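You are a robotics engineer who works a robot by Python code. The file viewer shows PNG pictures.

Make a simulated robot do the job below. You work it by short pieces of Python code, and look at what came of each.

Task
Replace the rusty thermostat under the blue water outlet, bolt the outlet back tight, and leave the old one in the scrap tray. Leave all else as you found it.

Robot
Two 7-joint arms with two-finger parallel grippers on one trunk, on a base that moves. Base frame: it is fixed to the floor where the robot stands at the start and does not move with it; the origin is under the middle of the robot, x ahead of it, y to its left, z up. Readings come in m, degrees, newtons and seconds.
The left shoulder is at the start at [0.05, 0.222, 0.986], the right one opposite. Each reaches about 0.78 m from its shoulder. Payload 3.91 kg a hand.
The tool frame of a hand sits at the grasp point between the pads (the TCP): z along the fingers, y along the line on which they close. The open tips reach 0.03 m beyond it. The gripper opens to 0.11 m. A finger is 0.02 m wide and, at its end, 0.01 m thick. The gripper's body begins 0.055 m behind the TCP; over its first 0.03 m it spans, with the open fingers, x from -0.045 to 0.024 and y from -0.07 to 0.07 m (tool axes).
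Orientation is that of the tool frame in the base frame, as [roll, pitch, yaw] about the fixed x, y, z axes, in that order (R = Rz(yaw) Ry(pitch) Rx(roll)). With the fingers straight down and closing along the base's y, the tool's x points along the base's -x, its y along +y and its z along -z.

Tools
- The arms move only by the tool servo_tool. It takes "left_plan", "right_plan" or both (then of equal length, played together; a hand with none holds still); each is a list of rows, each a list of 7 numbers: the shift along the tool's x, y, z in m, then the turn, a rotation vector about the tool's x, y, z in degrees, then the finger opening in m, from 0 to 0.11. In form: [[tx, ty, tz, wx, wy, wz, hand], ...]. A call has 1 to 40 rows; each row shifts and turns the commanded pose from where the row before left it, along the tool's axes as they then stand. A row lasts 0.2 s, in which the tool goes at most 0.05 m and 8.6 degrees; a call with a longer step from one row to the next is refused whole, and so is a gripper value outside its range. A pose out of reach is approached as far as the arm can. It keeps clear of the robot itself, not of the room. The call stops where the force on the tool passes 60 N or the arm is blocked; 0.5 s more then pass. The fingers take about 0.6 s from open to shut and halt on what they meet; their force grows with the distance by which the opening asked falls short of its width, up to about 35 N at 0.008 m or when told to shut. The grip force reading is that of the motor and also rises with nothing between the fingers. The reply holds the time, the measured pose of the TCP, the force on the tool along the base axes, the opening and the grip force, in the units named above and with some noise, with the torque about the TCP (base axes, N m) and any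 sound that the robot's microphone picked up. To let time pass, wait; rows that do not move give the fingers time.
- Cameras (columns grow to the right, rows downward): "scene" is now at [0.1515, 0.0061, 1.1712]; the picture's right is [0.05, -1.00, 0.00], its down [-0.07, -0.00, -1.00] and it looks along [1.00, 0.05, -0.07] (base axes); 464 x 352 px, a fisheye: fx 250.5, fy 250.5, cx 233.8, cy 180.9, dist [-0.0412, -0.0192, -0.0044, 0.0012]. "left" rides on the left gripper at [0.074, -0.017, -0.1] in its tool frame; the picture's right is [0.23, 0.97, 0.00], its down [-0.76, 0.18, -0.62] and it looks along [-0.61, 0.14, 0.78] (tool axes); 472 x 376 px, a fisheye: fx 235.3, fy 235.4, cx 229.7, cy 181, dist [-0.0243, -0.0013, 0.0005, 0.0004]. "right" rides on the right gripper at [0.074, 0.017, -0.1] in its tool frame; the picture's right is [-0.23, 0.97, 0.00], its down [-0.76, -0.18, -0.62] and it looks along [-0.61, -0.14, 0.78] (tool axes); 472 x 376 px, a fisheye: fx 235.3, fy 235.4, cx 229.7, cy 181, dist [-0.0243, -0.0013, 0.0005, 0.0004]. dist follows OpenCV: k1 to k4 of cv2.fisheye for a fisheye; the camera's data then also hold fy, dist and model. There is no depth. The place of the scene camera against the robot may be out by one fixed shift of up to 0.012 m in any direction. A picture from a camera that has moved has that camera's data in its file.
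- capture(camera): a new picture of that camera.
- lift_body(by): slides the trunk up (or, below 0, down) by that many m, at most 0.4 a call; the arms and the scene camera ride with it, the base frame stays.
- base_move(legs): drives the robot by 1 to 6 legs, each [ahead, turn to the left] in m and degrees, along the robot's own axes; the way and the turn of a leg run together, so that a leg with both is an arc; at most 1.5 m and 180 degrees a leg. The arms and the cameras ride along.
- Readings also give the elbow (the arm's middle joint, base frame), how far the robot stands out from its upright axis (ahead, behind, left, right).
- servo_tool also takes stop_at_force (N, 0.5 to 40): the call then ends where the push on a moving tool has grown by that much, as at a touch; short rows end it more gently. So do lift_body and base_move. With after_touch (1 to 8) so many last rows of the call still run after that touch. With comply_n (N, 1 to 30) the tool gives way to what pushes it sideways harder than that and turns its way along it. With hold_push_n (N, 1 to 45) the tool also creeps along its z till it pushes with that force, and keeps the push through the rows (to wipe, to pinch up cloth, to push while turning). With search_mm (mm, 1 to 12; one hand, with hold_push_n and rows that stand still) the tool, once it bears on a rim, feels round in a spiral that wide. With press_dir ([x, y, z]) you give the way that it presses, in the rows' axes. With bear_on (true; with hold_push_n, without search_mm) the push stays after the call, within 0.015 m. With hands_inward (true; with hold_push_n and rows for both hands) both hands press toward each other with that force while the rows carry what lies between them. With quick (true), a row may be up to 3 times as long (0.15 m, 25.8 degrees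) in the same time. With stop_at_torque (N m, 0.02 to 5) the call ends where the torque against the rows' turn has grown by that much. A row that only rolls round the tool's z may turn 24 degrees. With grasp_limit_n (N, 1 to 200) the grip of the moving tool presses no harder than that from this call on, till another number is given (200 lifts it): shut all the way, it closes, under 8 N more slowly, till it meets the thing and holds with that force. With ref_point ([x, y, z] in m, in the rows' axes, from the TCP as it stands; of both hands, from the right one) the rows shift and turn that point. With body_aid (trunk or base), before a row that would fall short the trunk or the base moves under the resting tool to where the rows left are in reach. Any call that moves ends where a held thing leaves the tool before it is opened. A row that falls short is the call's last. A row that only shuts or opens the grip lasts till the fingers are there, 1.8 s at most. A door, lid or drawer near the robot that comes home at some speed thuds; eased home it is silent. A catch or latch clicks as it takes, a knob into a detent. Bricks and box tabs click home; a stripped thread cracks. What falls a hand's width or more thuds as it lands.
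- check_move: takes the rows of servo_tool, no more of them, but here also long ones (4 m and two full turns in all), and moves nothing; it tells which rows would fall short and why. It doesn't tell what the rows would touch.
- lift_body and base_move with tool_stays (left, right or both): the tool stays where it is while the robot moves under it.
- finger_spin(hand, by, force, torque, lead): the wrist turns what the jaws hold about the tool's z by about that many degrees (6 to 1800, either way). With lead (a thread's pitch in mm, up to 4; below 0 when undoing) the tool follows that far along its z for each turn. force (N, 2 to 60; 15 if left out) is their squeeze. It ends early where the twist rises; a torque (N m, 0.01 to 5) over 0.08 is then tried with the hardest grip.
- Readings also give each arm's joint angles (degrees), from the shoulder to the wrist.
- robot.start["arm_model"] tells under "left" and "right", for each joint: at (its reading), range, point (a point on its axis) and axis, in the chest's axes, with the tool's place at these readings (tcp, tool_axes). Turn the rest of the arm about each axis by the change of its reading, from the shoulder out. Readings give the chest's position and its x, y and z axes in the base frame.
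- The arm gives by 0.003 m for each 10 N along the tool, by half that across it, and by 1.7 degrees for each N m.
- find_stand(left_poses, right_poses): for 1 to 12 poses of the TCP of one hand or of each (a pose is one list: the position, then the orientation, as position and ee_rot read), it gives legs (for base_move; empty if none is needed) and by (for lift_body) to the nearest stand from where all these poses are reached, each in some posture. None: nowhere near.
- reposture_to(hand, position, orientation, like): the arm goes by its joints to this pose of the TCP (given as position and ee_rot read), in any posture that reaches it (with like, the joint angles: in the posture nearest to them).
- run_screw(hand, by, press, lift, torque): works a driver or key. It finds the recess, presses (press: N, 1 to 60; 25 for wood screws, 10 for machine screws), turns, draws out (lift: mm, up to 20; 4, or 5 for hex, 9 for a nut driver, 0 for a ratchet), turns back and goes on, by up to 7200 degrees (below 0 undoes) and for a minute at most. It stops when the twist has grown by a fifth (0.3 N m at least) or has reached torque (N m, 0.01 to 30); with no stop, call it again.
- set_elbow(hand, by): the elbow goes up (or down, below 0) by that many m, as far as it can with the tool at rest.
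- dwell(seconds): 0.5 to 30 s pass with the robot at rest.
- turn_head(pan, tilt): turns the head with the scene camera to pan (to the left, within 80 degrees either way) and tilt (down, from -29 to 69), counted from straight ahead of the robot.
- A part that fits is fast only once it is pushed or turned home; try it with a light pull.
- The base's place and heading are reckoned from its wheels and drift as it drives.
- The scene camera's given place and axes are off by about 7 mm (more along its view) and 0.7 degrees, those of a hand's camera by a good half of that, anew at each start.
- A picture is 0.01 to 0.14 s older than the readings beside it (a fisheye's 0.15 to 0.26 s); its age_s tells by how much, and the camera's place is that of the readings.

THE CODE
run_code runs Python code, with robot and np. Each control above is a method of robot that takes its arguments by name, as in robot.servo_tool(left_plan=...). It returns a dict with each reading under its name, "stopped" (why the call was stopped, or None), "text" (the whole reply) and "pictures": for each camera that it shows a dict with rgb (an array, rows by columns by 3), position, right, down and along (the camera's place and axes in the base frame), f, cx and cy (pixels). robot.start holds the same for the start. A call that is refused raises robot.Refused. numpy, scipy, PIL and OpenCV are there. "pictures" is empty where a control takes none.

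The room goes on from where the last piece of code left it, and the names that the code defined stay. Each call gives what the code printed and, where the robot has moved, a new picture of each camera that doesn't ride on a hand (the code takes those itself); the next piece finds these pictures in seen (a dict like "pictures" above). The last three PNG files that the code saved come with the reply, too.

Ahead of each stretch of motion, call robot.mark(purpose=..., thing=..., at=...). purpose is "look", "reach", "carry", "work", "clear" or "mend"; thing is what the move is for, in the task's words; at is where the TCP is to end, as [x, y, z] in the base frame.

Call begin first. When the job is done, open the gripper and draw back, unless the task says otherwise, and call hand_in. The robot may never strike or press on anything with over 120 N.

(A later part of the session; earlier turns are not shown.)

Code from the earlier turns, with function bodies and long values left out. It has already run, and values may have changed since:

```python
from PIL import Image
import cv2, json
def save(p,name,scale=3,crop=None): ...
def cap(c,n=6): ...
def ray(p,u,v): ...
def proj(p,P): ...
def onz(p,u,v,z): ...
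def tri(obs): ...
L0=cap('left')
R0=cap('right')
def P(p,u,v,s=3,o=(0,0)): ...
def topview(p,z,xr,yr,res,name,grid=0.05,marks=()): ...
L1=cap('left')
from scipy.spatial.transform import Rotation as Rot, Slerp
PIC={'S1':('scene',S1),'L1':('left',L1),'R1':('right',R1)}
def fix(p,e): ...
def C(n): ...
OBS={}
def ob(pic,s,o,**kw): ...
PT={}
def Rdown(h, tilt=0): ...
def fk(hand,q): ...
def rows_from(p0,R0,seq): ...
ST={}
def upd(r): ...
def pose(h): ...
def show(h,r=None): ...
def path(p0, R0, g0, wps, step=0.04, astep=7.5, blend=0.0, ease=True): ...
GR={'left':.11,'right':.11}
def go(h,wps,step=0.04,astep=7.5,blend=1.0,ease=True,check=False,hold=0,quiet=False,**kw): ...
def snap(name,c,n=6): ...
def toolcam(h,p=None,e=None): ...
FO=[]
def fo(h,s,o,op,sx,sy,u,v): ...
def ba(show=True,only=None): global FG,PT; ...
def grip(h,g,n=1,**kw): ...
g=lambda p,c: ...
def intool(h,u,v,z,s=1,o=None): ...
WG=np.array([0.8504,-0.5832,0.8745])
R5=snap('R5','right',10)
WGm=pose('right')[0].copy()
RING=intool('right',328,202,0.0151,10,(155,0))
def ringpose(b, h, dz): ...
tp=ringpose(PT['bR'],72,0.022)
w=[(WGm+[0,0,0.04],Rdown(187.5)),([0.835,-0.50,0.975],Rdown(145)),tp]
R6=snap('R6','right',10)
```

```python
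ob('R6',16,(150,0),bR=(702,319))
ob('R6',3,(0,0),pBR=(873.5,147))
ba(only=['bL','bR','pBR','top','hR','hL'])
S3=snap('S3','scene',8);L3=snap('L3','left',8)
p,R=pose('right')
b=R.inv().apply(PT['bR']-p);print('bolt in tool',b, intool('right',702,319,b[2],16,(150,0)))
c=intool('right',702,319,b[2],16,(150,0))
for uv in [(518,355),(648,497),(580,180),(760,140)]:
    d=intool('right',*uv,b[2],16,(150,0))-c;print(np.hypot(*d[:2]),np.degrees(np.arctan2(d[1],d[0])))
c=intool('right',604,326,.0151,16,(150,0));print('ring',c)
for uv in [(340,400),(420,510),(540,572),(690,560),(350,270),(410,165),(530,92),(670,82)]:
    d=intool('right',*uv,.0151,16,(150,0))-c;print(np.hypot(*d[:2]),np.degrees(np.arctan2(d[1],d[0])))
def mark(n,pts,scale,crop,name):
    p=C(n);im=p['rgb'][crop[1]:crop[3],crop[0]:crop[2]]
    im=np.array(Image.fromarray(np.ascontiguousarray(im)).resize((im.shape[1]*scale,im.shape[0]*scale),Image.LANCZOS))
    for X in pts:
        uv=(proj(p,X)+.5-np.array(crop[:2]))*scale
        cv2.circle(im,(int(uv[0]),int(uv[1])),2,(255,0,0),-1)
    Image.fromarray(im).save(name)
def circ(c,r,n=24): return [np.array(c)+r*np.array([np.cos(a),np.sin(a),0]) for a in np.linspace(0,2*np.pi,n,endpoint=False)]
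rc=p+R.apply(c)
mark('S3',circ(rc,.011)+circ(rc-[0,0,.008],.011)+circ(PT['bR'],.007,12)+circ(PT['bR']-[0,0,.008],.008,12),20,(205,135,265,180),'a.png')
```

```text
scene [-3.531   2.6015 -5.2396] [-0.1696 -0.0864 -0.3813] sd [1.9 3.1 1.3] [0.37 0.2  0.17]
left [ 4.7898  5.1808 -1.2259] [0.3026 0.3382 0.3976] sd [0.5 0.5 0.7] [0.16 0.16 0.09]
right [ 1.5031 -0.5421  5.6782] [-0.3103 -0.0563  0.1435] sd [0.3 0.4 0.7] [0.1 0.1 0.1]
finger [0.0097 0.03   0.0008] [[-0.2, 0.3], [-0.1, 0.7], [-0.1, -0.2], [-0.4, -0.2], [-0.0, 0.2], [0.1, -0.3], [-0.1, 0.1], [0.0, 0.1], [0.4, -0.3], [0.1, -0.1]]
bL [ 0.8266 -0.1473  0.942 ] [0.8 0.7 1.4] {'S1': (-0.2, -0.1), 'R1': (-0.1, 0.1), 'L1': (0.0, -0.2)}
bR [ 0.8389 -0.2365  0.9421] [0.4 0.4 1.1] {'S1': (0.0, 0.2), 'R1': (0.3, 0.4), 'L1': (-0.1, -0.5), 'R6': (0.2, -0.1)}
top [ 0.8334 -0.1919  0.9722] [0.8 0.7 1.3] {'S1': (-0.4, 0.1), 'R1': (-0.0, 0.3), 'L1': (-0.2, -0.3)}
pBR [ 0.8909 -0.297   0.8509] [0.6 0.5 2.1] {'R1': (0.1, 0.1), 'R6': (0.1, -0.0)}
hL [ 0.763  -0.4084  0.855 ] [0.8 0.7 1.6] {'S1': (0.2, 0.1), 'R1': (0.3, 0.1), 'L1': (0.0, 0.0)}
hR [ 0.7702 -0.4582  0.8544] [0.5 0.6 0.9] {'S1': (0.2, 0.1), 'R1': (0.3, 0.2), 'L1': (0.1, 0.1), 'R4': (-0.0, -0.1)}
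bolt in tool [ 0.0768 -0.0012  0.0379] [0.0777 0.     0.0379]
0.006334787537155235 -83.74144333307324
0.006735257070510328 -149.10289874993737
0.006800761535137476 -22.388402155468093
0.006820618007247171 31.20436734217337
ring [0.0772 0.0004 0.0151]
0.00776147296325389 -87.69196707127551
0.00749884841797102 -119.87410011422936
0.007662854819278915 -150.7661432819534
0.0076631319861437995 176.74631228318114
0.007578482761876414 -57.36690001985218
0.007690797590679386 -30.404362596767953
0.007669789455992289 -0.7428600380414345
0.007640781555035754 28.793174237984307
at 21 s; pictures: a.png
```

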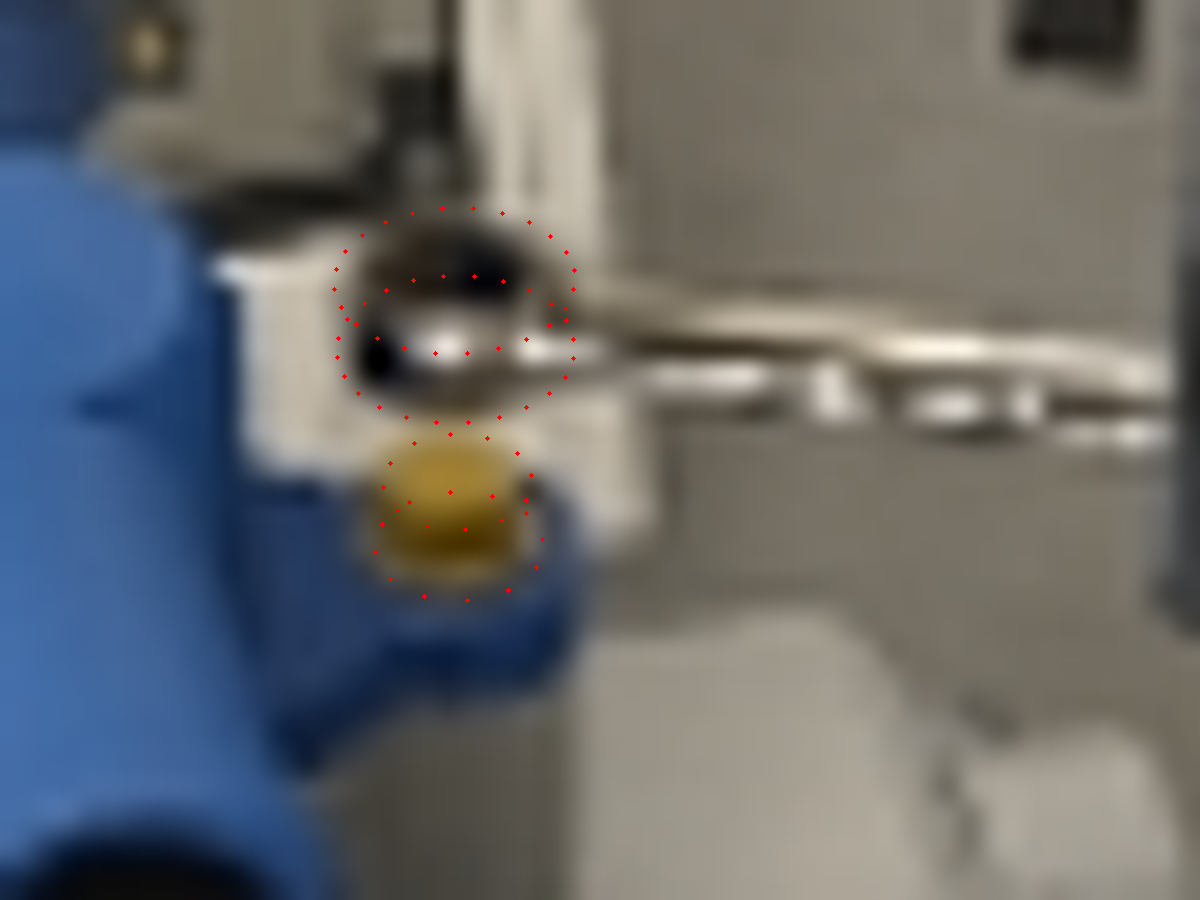

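```python
p,R=pose('right');print(R.inv().apply(R6['position']-p),R.inv().apply(R6['along']),R.inv().apply(R6['right']))
def rel(h,rows,**kw):
    rows=[[float(a) for a in r]+([GR[h]] if len(r)==6 else []) for r in rows]
    r=upd(robot.servo_tool(**{h+'_plan':rows},**kw));GR[h]=rows[-1][6];show(h);return r
REF=[0.0772,0.0004,0.020]
rel('right',[[.00025,-.0002,.005,0,0,2]]*2+[[0,0,.0015,0,0,0]]*7+[[0]*6]*2,ref_point=REF,stop_at_force=3)
R7=snap('R7','right',6);S4=snap('S4','scene',6)
save(R7,'c.png',16,(150,0,230,60));save(S4,'a.png',20,(205,135,265,180))
```

```text
[ 0.0732  0.0157 -0.0985] [-0.6086 -0.1401  0.781 ] [-0.2257  0.9742 -0.0011]
t 23.3 p [0.8107, -0.3081, 0.9639] rot [179.9, -0.2, 67.9] F [-0.2, -0.7, -0.9] T [0.02, 0.01, 0.0] open 0.0123 gf 35.6 
  q [-56.8, 146.9, 48.9, 102.6, -65.6, 65.2, -6.4] chest z 1.136 stopped stopped in row 8 (right hand): the force on the tool changed by as much as was asked; the commanded pose now lies on the row's line, as far along as the tool got
  >> right joints allow a turn about the tool's z of: [170.0, -170.0]
  >> stopped in row 8 (right hand): the force on the tool changed by as much as was asked; the commanded pose now lies on the row's line, as far along as the tool got
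at 23 s; pictures: scene, c.png, a.png
```

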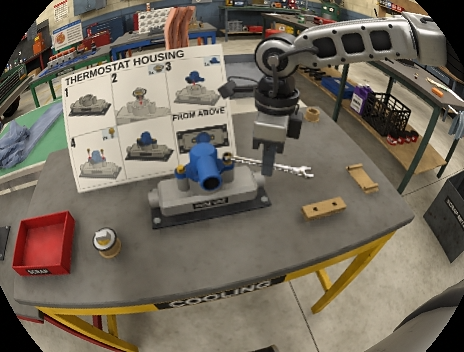

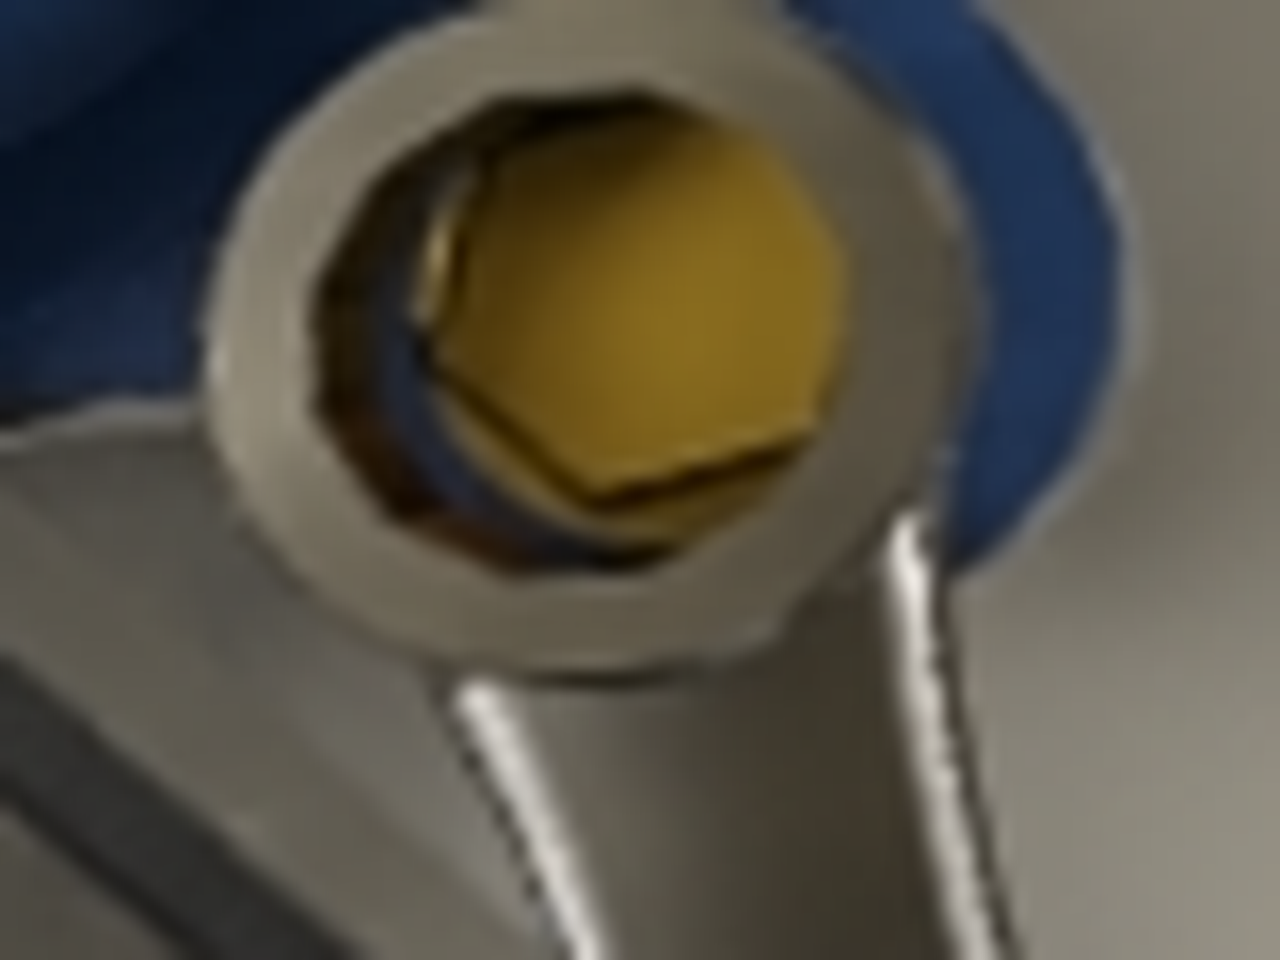

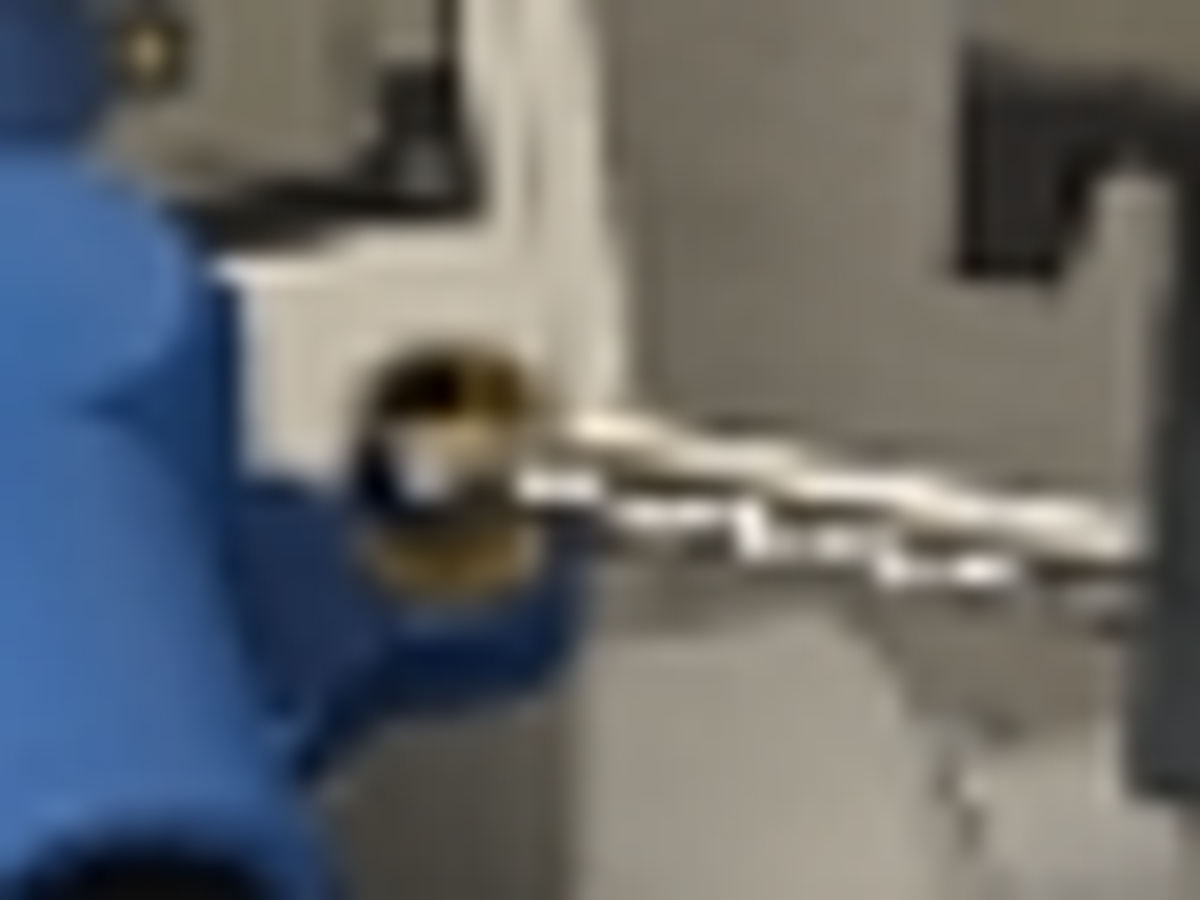

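```python
def campose(h,p=None):
    if p is None: p=robot.capture(camera=h)['pictures'][h]
    t=toolcam(h,None,np.zeros(6))
    Mt=np.stack([t['right'],t['down'],t['along']],1);M=np.stack([p['right'],p['down'],p['along']],1)
    R=Rot.from_matrix(M@Mt.T); return p['position']-R.apply(t['position']),R
def pp(x): print(x[0],x[1].as_euler('xyz',degrees=True).round(2))
for n in ['R1','R2','R3','R4','R5','R6','R7']: pp(campose('right',PIC[n][1]))
pp(campose('right',R0));pp(campose('left',L0));pp(campose('left',L1))
pp(tp)
for i in range(3): pp(campose('right'))
R7b=cap('right');save(R7b,'c.png',16,(150,0,230,60))
p,R=campose('right',R7)
b=R.inv().apply(PT['bR']-p);print('bolt in tool',b, intool('right',652,297,b[2],16,(150,0)))
for z in (.011,.013,.015): print(intool('right',578,336,z,16,(150,0)),np.linalg.norm(intool('right',312,408,z,16,(150,0))-intool('right',845,265,z,16,(150,0))),np.linalg.norm(intool('right',505,96,z,16,(150,0))-intool('right',655,572,z,16,(150,0))))
```

```text
[ 0.7728 -0.4469  1.2435] [-179.93   -0.02 -172.4 ]
[ 0.864  -0.5835  0.9392] [-179.98    0.01 -172.5 ]
[ 0.8454 -0.5838  0.8795] [ 179.95    0.1  -172.  ]
[ 0.8454 -0.5839  0.8794] [ 179.96    0.1  -172.01]
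[ 0.8493 -0.5833  0.8741] [-179.97    0.03 -171.87]
[ 0.8143 -0.3103  0.9783] [179.84  -0.16  71.93]
[ 0.8096 -0.3084  0.9631] [179.98  -0.29  67.88]
[ 0.3876 -0.3004  1.094 ] [-179.97   -0.02  179.98]
[0.4768 0.1318 1.1308] [-179.89    0.03  179.97]
[ 0.8047 -0.0064  1.2806] [ 180.      0.03 -172.45]
[ 0.8154 -0.3098  0.9785] [180.   0.  72.]
[ 0.8096 -0.3084  0.9631] [179.98  -0.29  67.88]
[ 0.8096 -0.3084  0.9631] [179.98  -0.29  67.88]
[ 0.8096 -0.3084  0.9631] [179.98  -0.29  67.88]
bolt in tool [0.0775 0.     0.0214] [0.078  0.001  0.0214]
[0.0769 0.0003 0.011 ] 0.014913278567063933 0.014915503507749797
[0.077 0.    0.013] 0.015194064642951815 0.015196331474651891
[ 0.0771 -0.0003  0.015 ] 0.015474850718839701 0.015477159441553971
at 23 s; pictures: c.png
```

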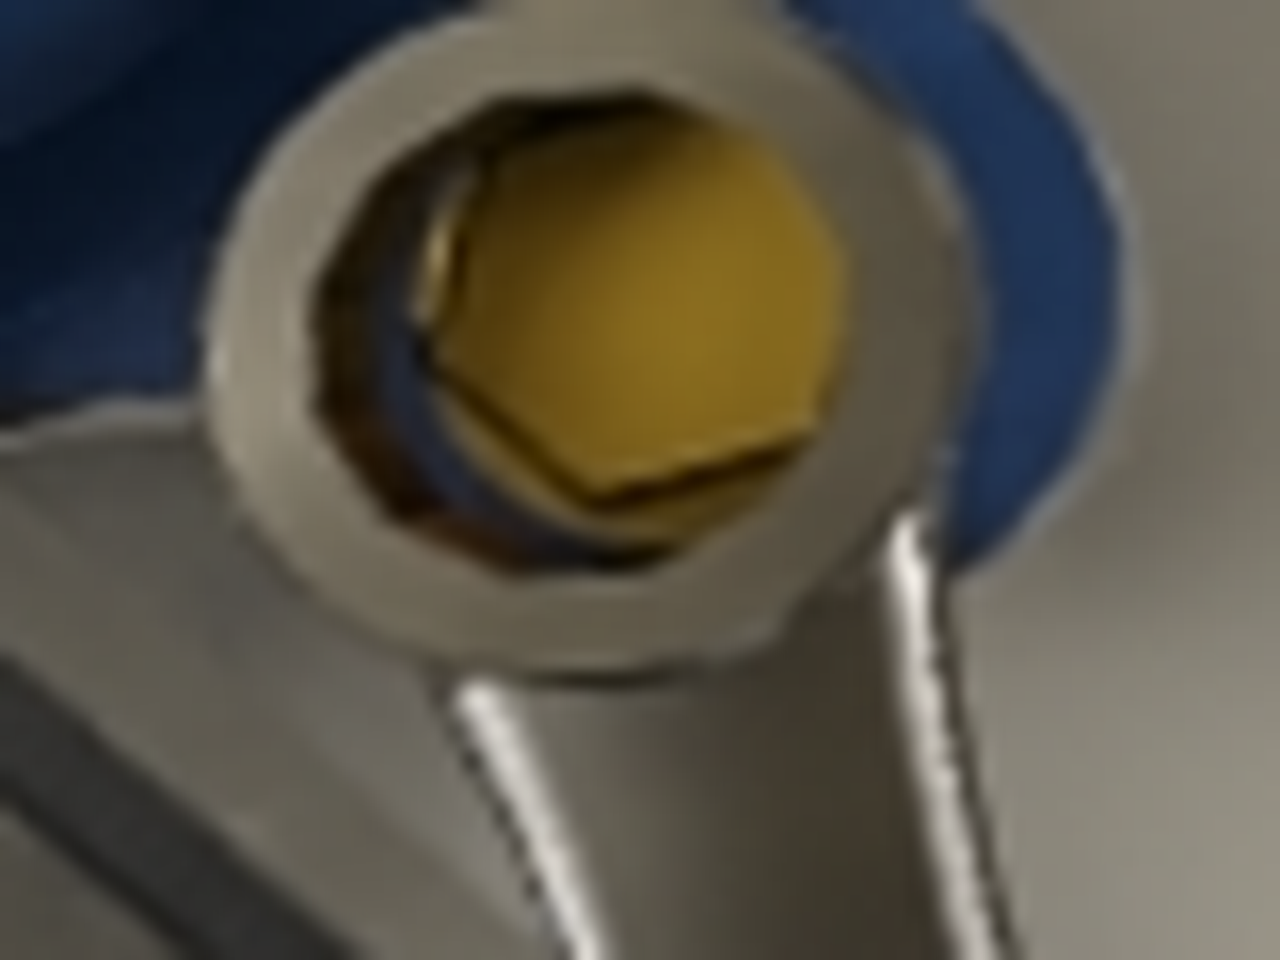

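```python
def pose(h): return campose(h)
rel('right',[[.0008,.001,-.0005,0,0,0],[0]*6]+[[0,0,.001,0,0,0]]*6+[[0]*6]*2,stop_at_force=2.5)
R8=snap('R8','right',6);S4=snap('S4','scene',6)
save(R8,'c.png',16,(150,0,230,60));save(S4,'a.png',20,(205,135,265,180));pp(pose('right'))
```

```text
t 25.0 p [0.8132, -0.3078, 0.9615] rot [179.9, -0.3, 67.9] F [-0.7, -0.4, -0.7] T [0.05, -0.01, -0.02] open 0.0123 gf 35.2 
  q [-57.0, 146.9, 48.8, 102.4, -65.7, 64.9, -6.5] chest z 1.136 stopped stopped in row 6 (right hand): the force on the tool changed by as much as was asked; the commanded pose now lies on the row's line, as far along as the tool got
  >> right joints allow a turn about the tool's z of: [170.0, -170.0]
  >> stopped in row 6 (right hand): the force on the tool changed by as much as was asked; the commanded pose now lies on the row's line, as far along as the tool got
[ 0.8102 -0.3085  0.9613] [179.87  -0.29  67.96]
at 25 s; pictures: scene, c.png, a.png
```

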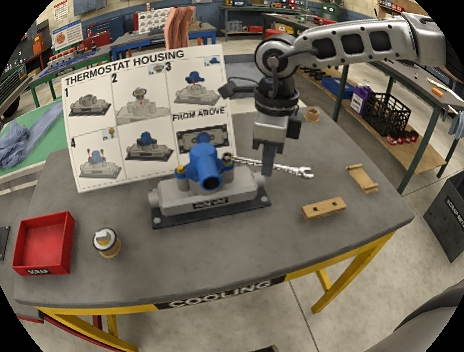

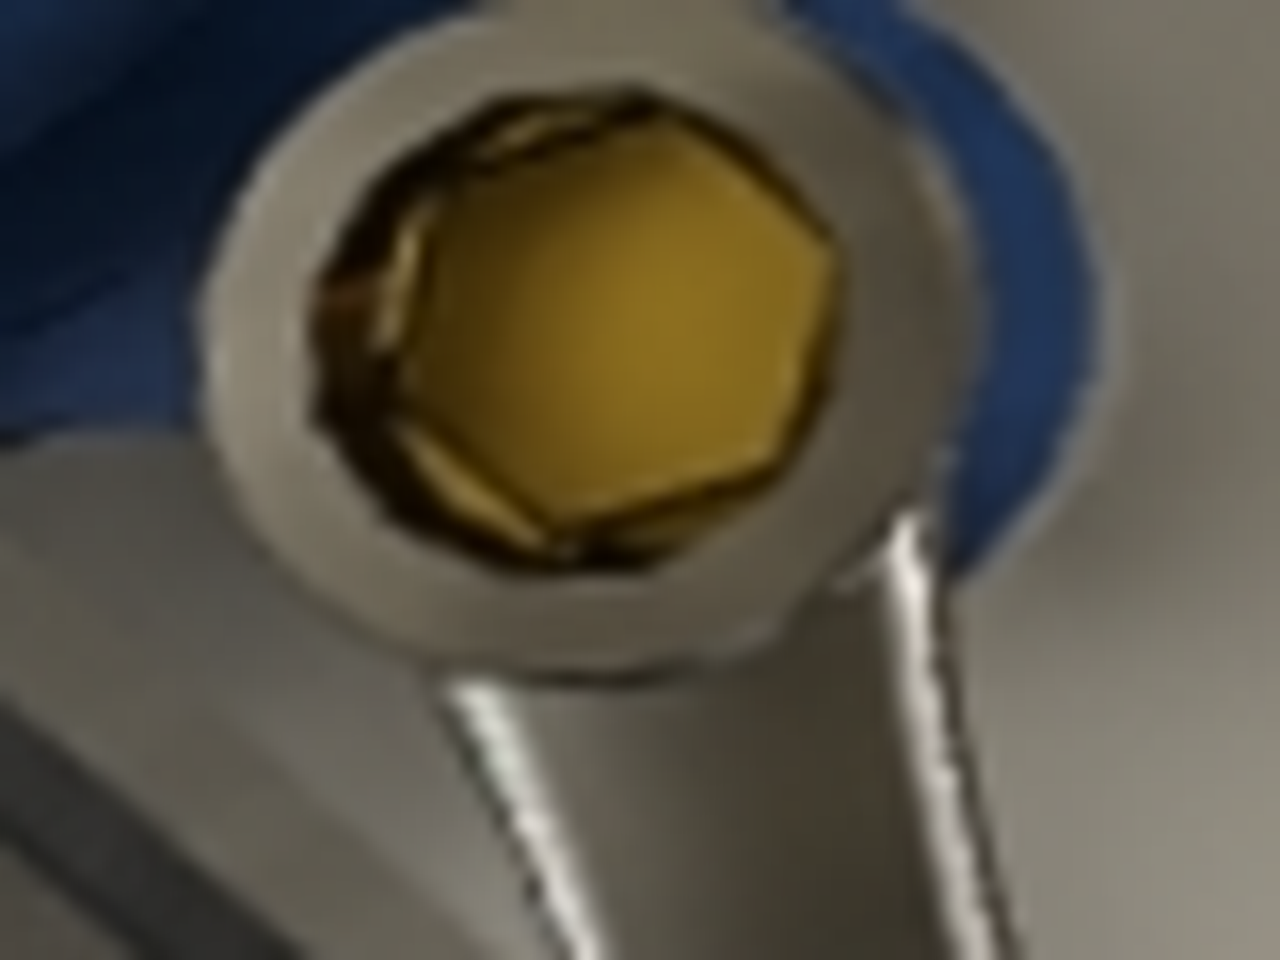

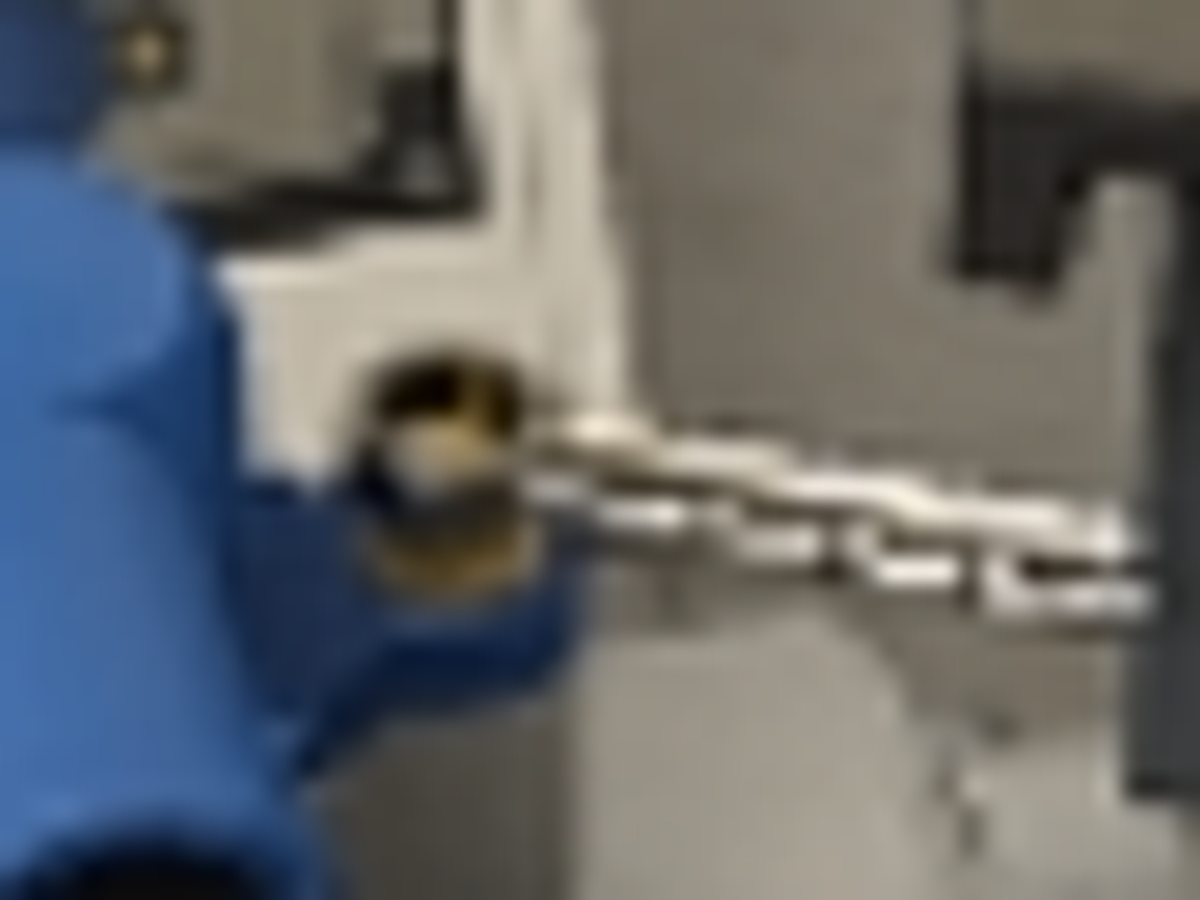

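```python
rel('right',[[0,0,.001,0,0,0]]*2+[[0]*6]*3)
R8=snap('R8','right',6);S4=snap('S4','scene',6)
save(R8,'c.png',16,(150,0,230,60));save(S4,'a.png',20,(205,135,265,180));pp(pose('right'))
```

```text
t 26.1 p [0.8122, -0.3081, 0.9599] rot [179.9, -0.5, 67.9] F [0.1, -1.0, 1.8] T [0.18, -0.09, -0.01] open 0.0123 gf 35.3 
  q [-57.2, 146.7, 48.7, 102.6, -65.9, 64.5, -6.5] chest z 1.136 stopped None
  >> left_mean force: [0.27, -0.19, -0.32]
  >> right_mean force: [-1.03, -1.1, 2.08]
  >> right joints allow a turn about the tool's z of: [170.0, -170.0]
[ 0.81   -0.3081  0.9597] [179.9   -0.62  67.83]
at 26 s; pictures: scene, c.png, a.png
```

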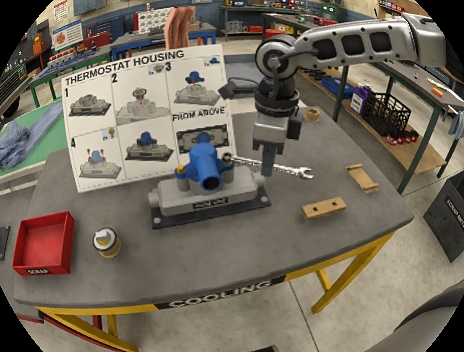

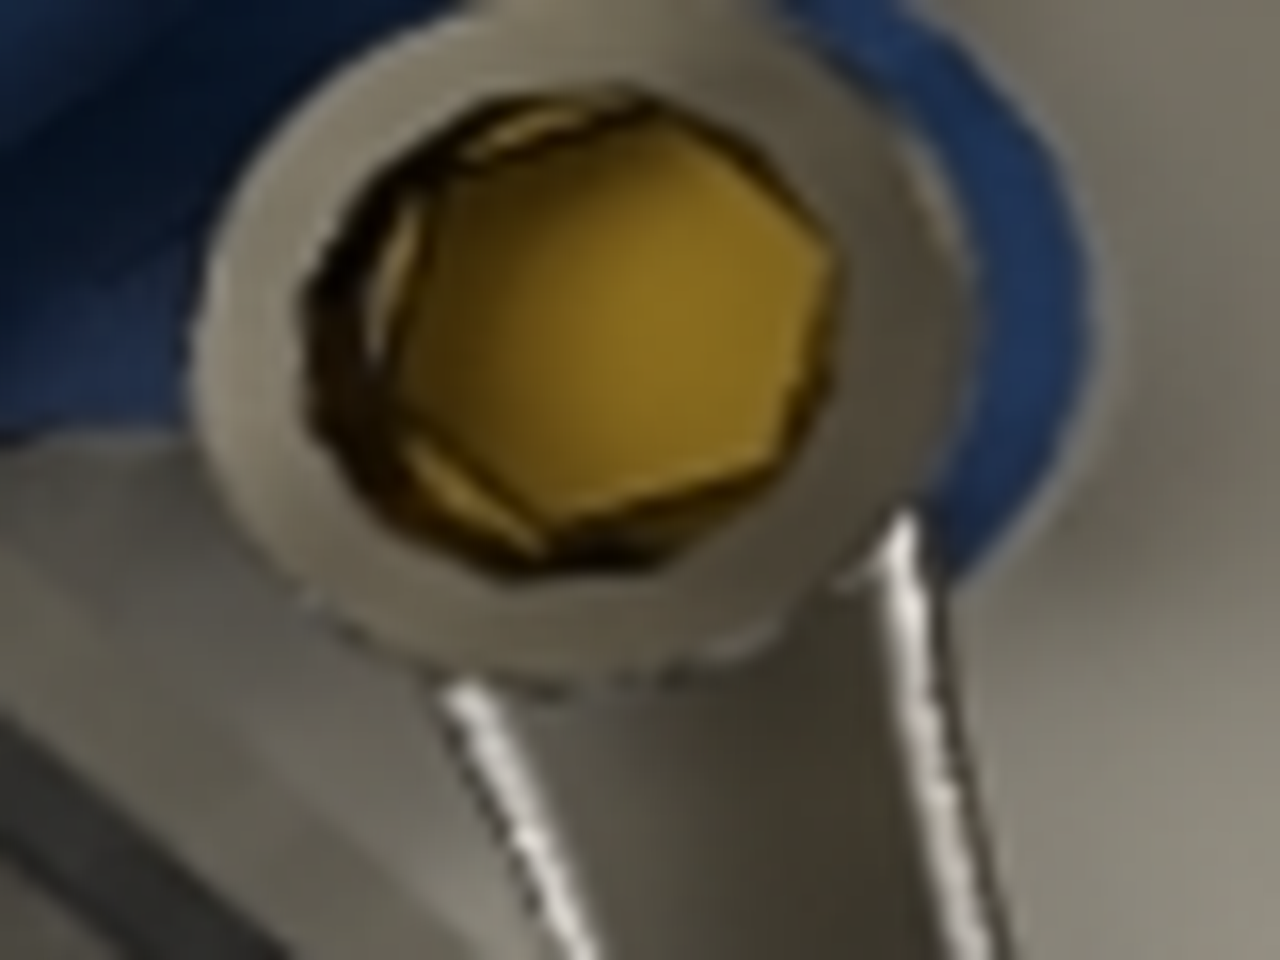

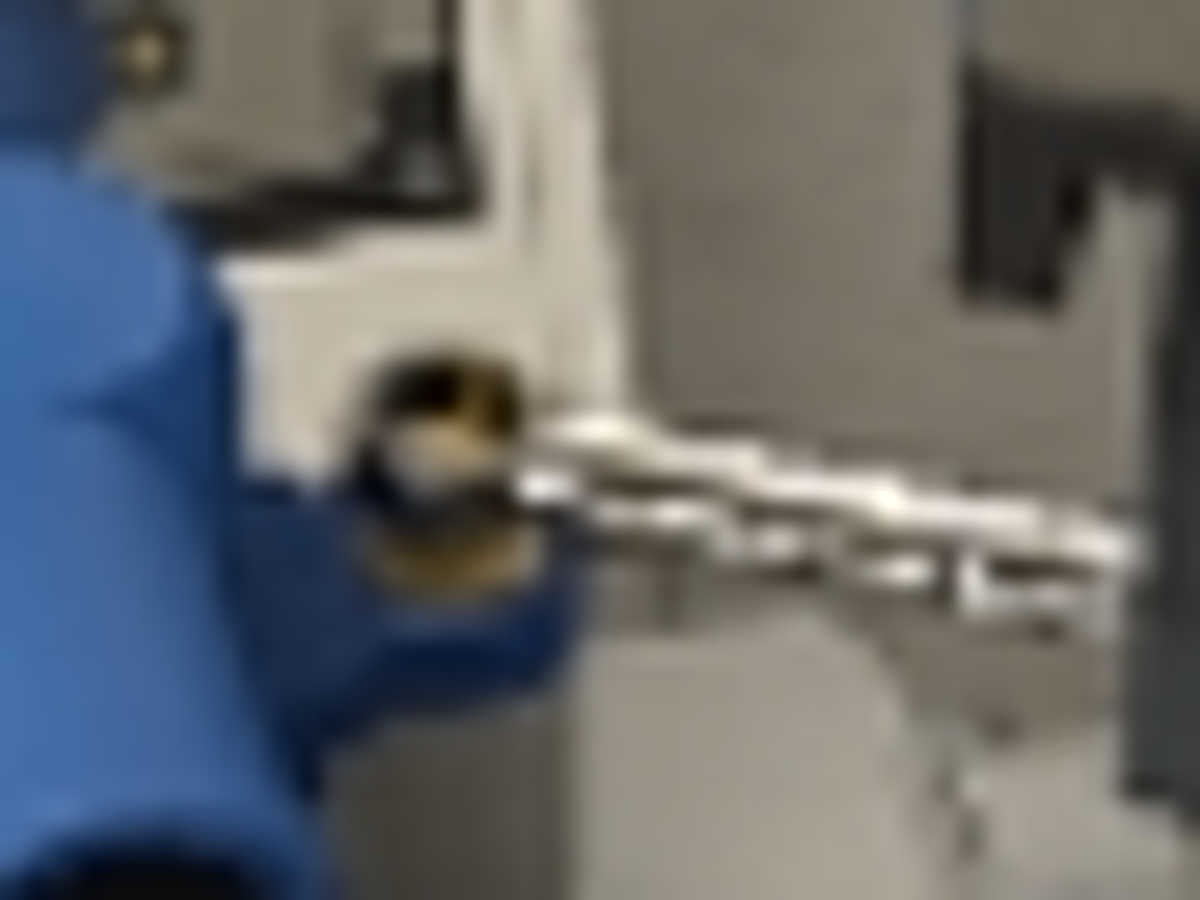

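```python
robot.mark(purpose='work',thing='the right bolt of the outlet',at=list(ringpose(PT['bR'],120,0.002)[0]))
REF=[0.0773,0.0,0.018]
def ft(h):
    R=pose(h)[1];F=ST.get(h+'_mean force') if 'mean force' in ST['text'] else ST[h+'_contact_force']
    return R.inv().apply(F).round(2),R.inv().apply(ST[h+'_wrist_torque']).round(2)
def relq(h,rows,**kw):
    rows=[[float(a) for a in r]+([GR[h]] if len(r)==6 else []) for r in rows]
    r=upd(robot.servo_tool(**{h+'_plan':rows},**kw));GR[h]=rows[-1][6]
    p,R=pose(h);print('t',ST['clock'],p,R.as_euler('xyz',degrees=True).round(2),'ref',p+R.apply(REF),*ft(h),ST[h+'_opening'],r['stopped'] or '',[l for l in ST['text'].split('\n') if 'sound' in l or 'heard' in l] or '');return r
relq('right',[[0,0,0,0,-1.25,-2.5]]*2,ref_point=REF)
for i in range(2):
    if ft('right')[1][1]<0.08: break
    relq('right',[[0,0,0,0.11,0,-2.5]]*2,ref_point=REF)
R8=snap('R8','right',6);save(R8,'c.png',16,(150,0,230,60))
```

```text
t 27.0 [ 0.8177 -0.3102  0.9636] [179.83   1.89  72.81] ref [ 0.8404 -0.237   0.9431] [ 0.5   0.05 -1.02] [-0.01  0.11  0.07] 0.0123  
t 27.8 [ 0.8245 -0.3111  0.9628] [-179.82    2.16   77.72] ref [ 0.8407 -0.2363  0.9419] [-1.    0.12  0.04] [-0.02  0.01 -0.02] 0.0123
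at 28 s; pictures: scene, c.png
```

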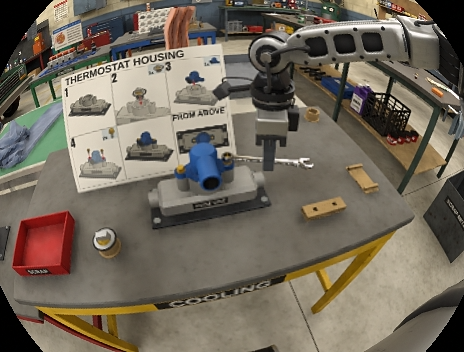

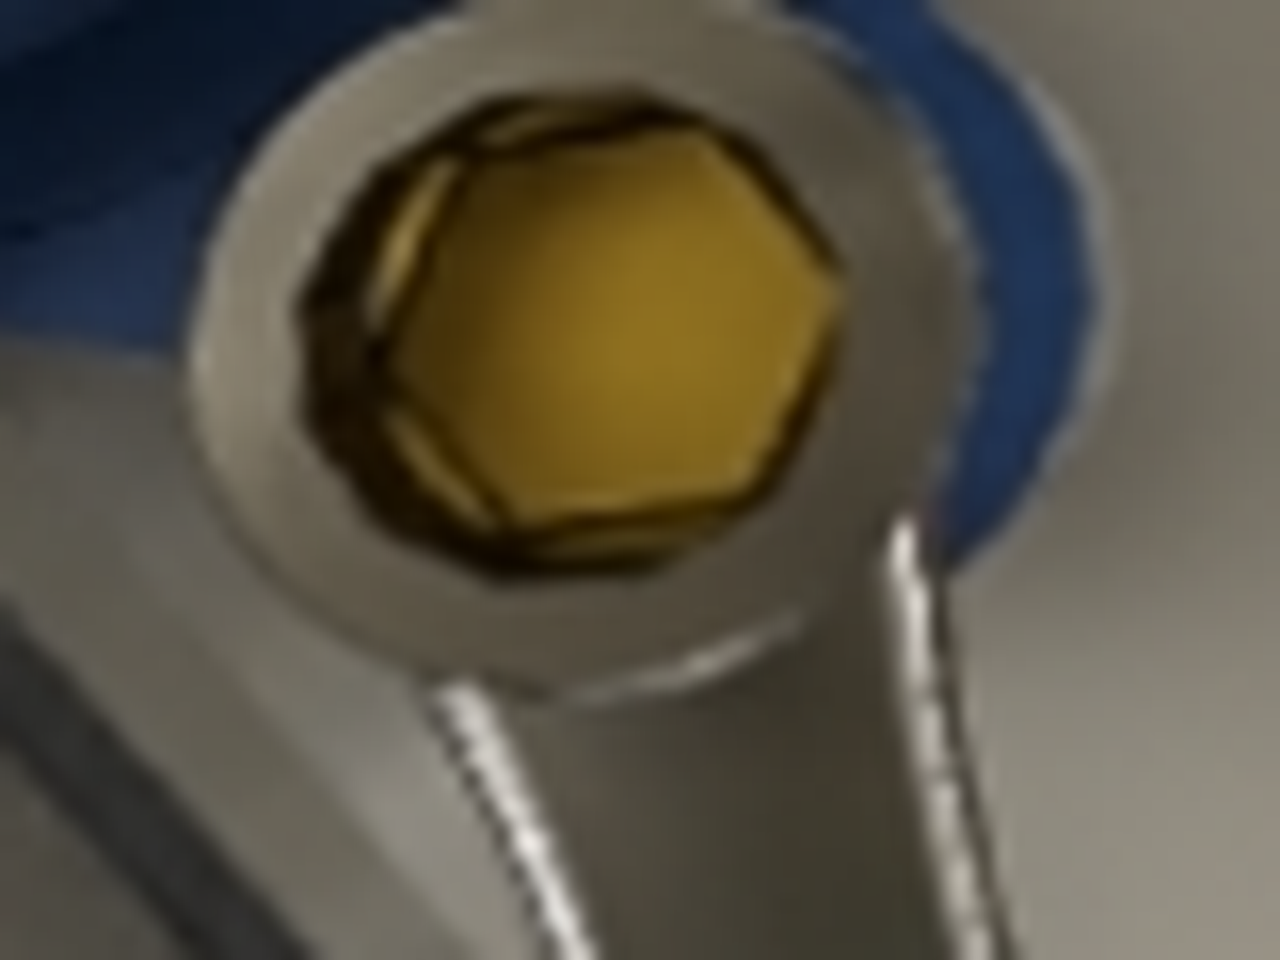

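```python
def wrow(dz=0,dh=0,dxy=(0,0)):
    R=pose('right')[1]
    return list(R.inv().apply([dxy[0],dxy[1],dz]))+list(R.inv().apply([0,0,dh]))
relq('right',[wrow(-.001,1.0)]*3+[wrow(-.001,0)]*2+[[0]*6]*2,ref_point=REF)
R8=snap('R8','right',6);S4=snap('S4','scene',6)
save(R8,'c.png',16,(150,0,230,60));save(S4,'a.png',20,(205,135,265,180))
```

```text
t 29.2 [ 0.8274 -0.3123  0.9582] [-179.62    2.22   80.9 ] ref [ 0.8393 -0.2367  0.9372] [-1.34  0.39 -2.17] [-0.02  0.19  0.06] 0.0123
at 29 s; pictures: scene, c.png, a.png
```

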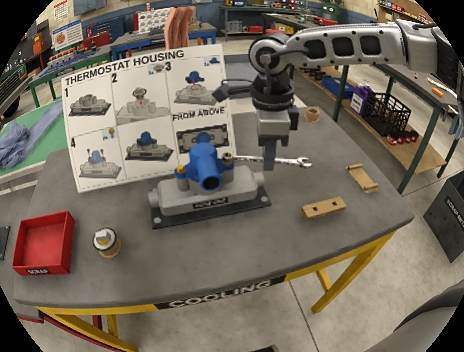

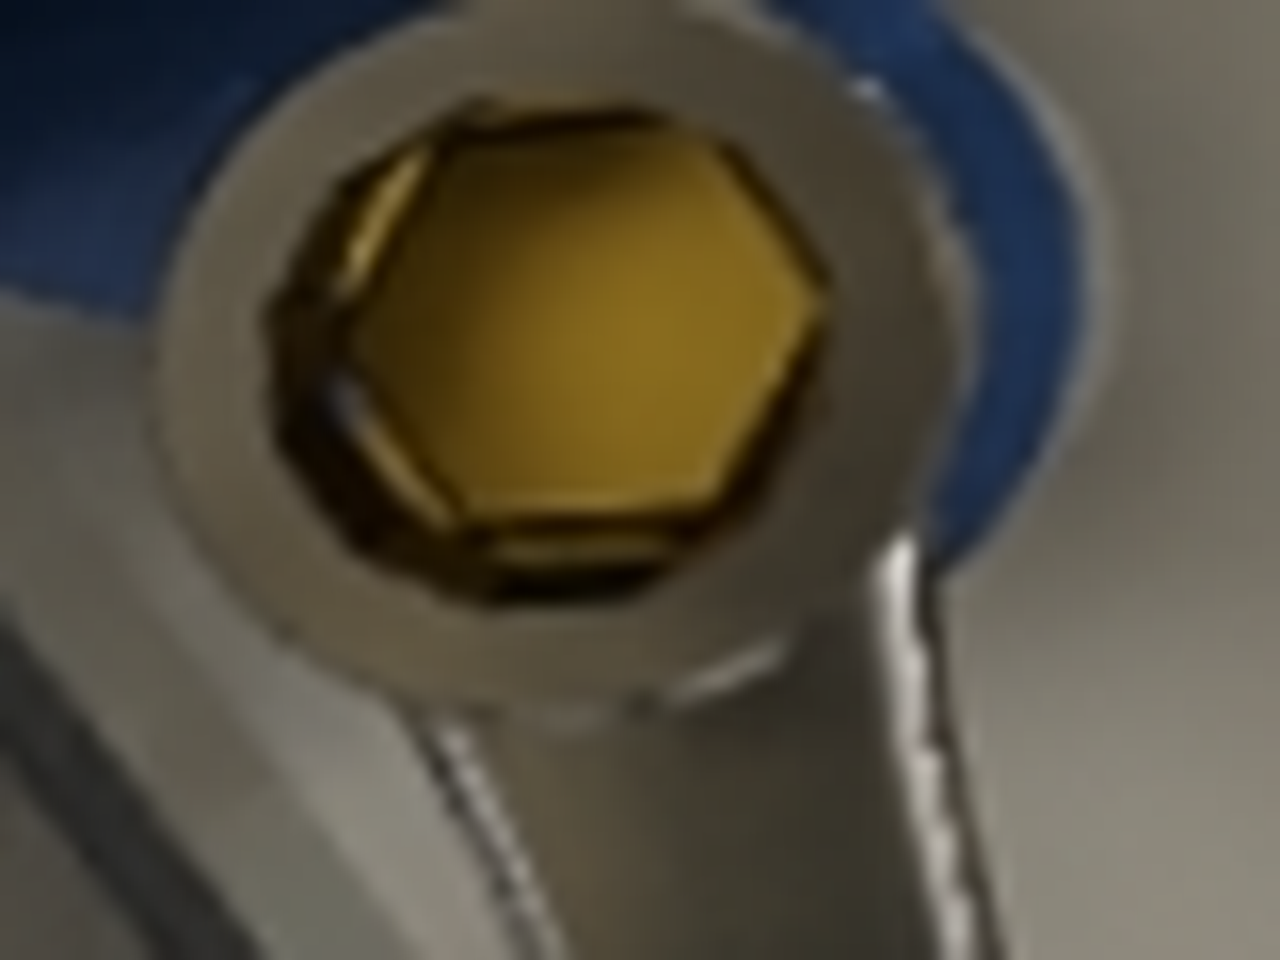

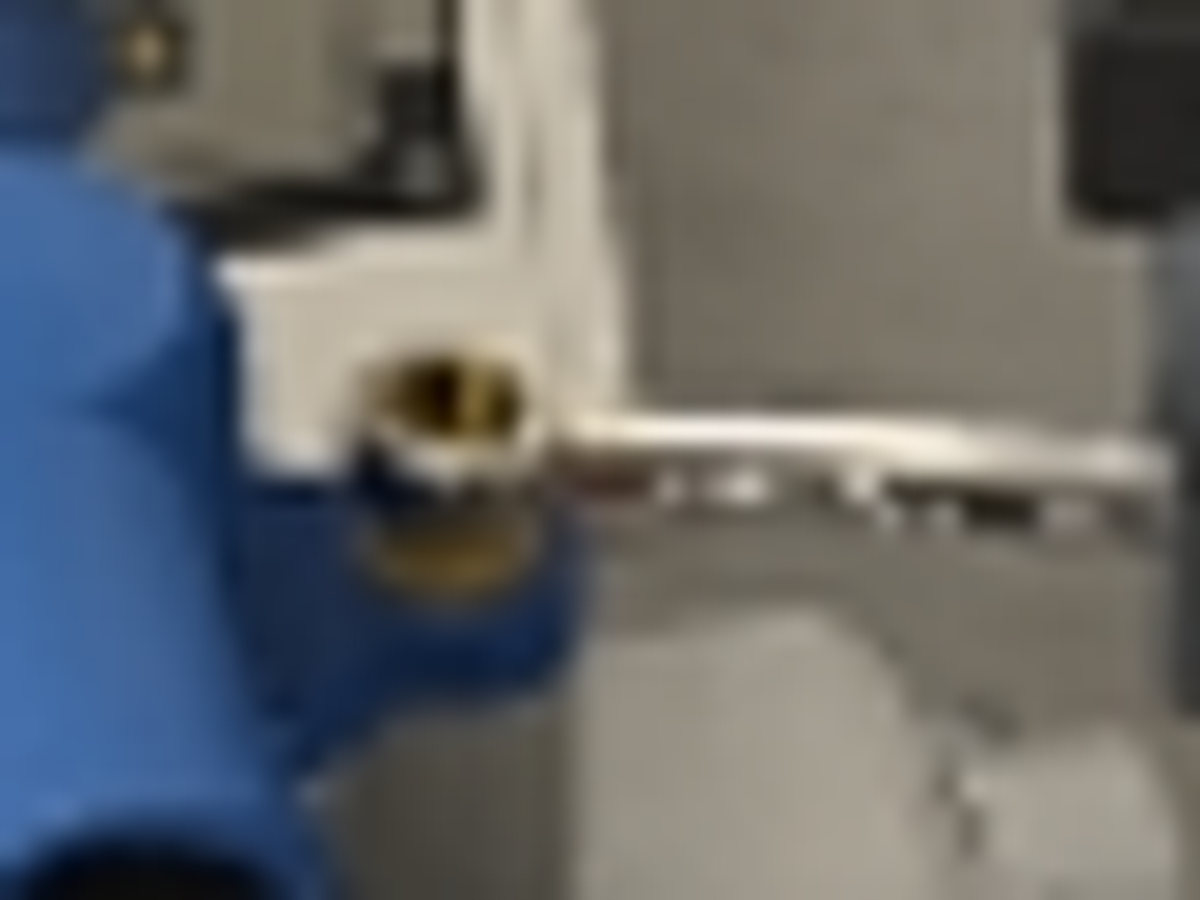

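```python
from scipy.ndimage import map_coordinates, gaussian_filter
from scipy.optimize import minimize
def samp(img,uv): return np.stack([map_coordinates(img[...,k],[uv[:,1],uv[:,0]],order=1,mode='nearest') for k in range(3)],1)
def up(p):
    return p['rgb'].astype(float)
def fitring(p,x0=(.077,0,.012),name=None,Ro=None):
    tc=toolcam('right');img=np.sqrt(up(p));a=np.linspace(0,2*np.pi,144,endpoint=False)
    U=np.stack([np.cos(a),np.sin(a),0*a],1)
    ri=0.00765*np.cos(np.radians(15))/np.cos((a%np.radians(30))-np.radians(15))
    def sc(x):
        c=np.array(x[:3])*1e-3;s=0
        for r in (ri,np.full_like(a,(Ro or x[3]*1e-3))):
            A=proj(tc,c+U*(r-.0003)[:,None]);B=proj(tc,c+U*(r+.0003)[:,None]);ok=B[:,1]>0
            s+=(np.sqrt(np.linalg.norm(samp(img,A)-samp(img,B),axis=1))*ok).sum()
        return -s
    best=min((minimize(sc,[x0[0]*1e3,x0[1]*1e3+dy,x0[2]*1e3+dz,10.4],method='Nelder-Mead',options=dict(initial_simplex=np.array([x0[0]*1e3,x0[1]*1e3+dy,x0[2]*1e3+dz,10.4])+np.vstack([np.zeros(4),np.diag([.3,.3,1.5,.2])]),xatol=.01,fatol=.01)) for dz in (-4,0,4) for dy in (-.5,.5)),key=lambda s:s.fun)
    return best.x
for n in ['R5','R6','R7','R8']:
    x=fitring(PIC[n][1]);p,R=campose('right',PIC[n][1]);print(n,x,p+R.apply(x[:3]*1e-3))
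def toolview(h,p,z,xr,yr,res,name,grid=.005,marks=()):
    tc=toolcam(h,p);return topview(tc,z,xr,yr,res,name,grid,marks)
toolview('right',PIC['R6'][1],.0151,(-.03,.092),(-.02,.02),.0001,'a.png',.01)
L4=snap('L4','left');save(L4,'b.png',16,(70,20,150,80))
```

```text
R5 [77.2122  0.3426 15.6526 10.7475] [ 0.7728 -0.5939  0.8585]
R6 [77.4684 -0.0891 17.2254 10.5213] [ 0.8384 -0.2366  0.9613]
R7 [77.132  -0.1622 14.2676 10.8534] [ 0.8386 -0.2368  0.9492]
R8 [76.5732 -1.1361 12.3861 11.1182] [ 0.8382 -0.237   0.9428]
at 29 s; pictures: a.png, b.png
```

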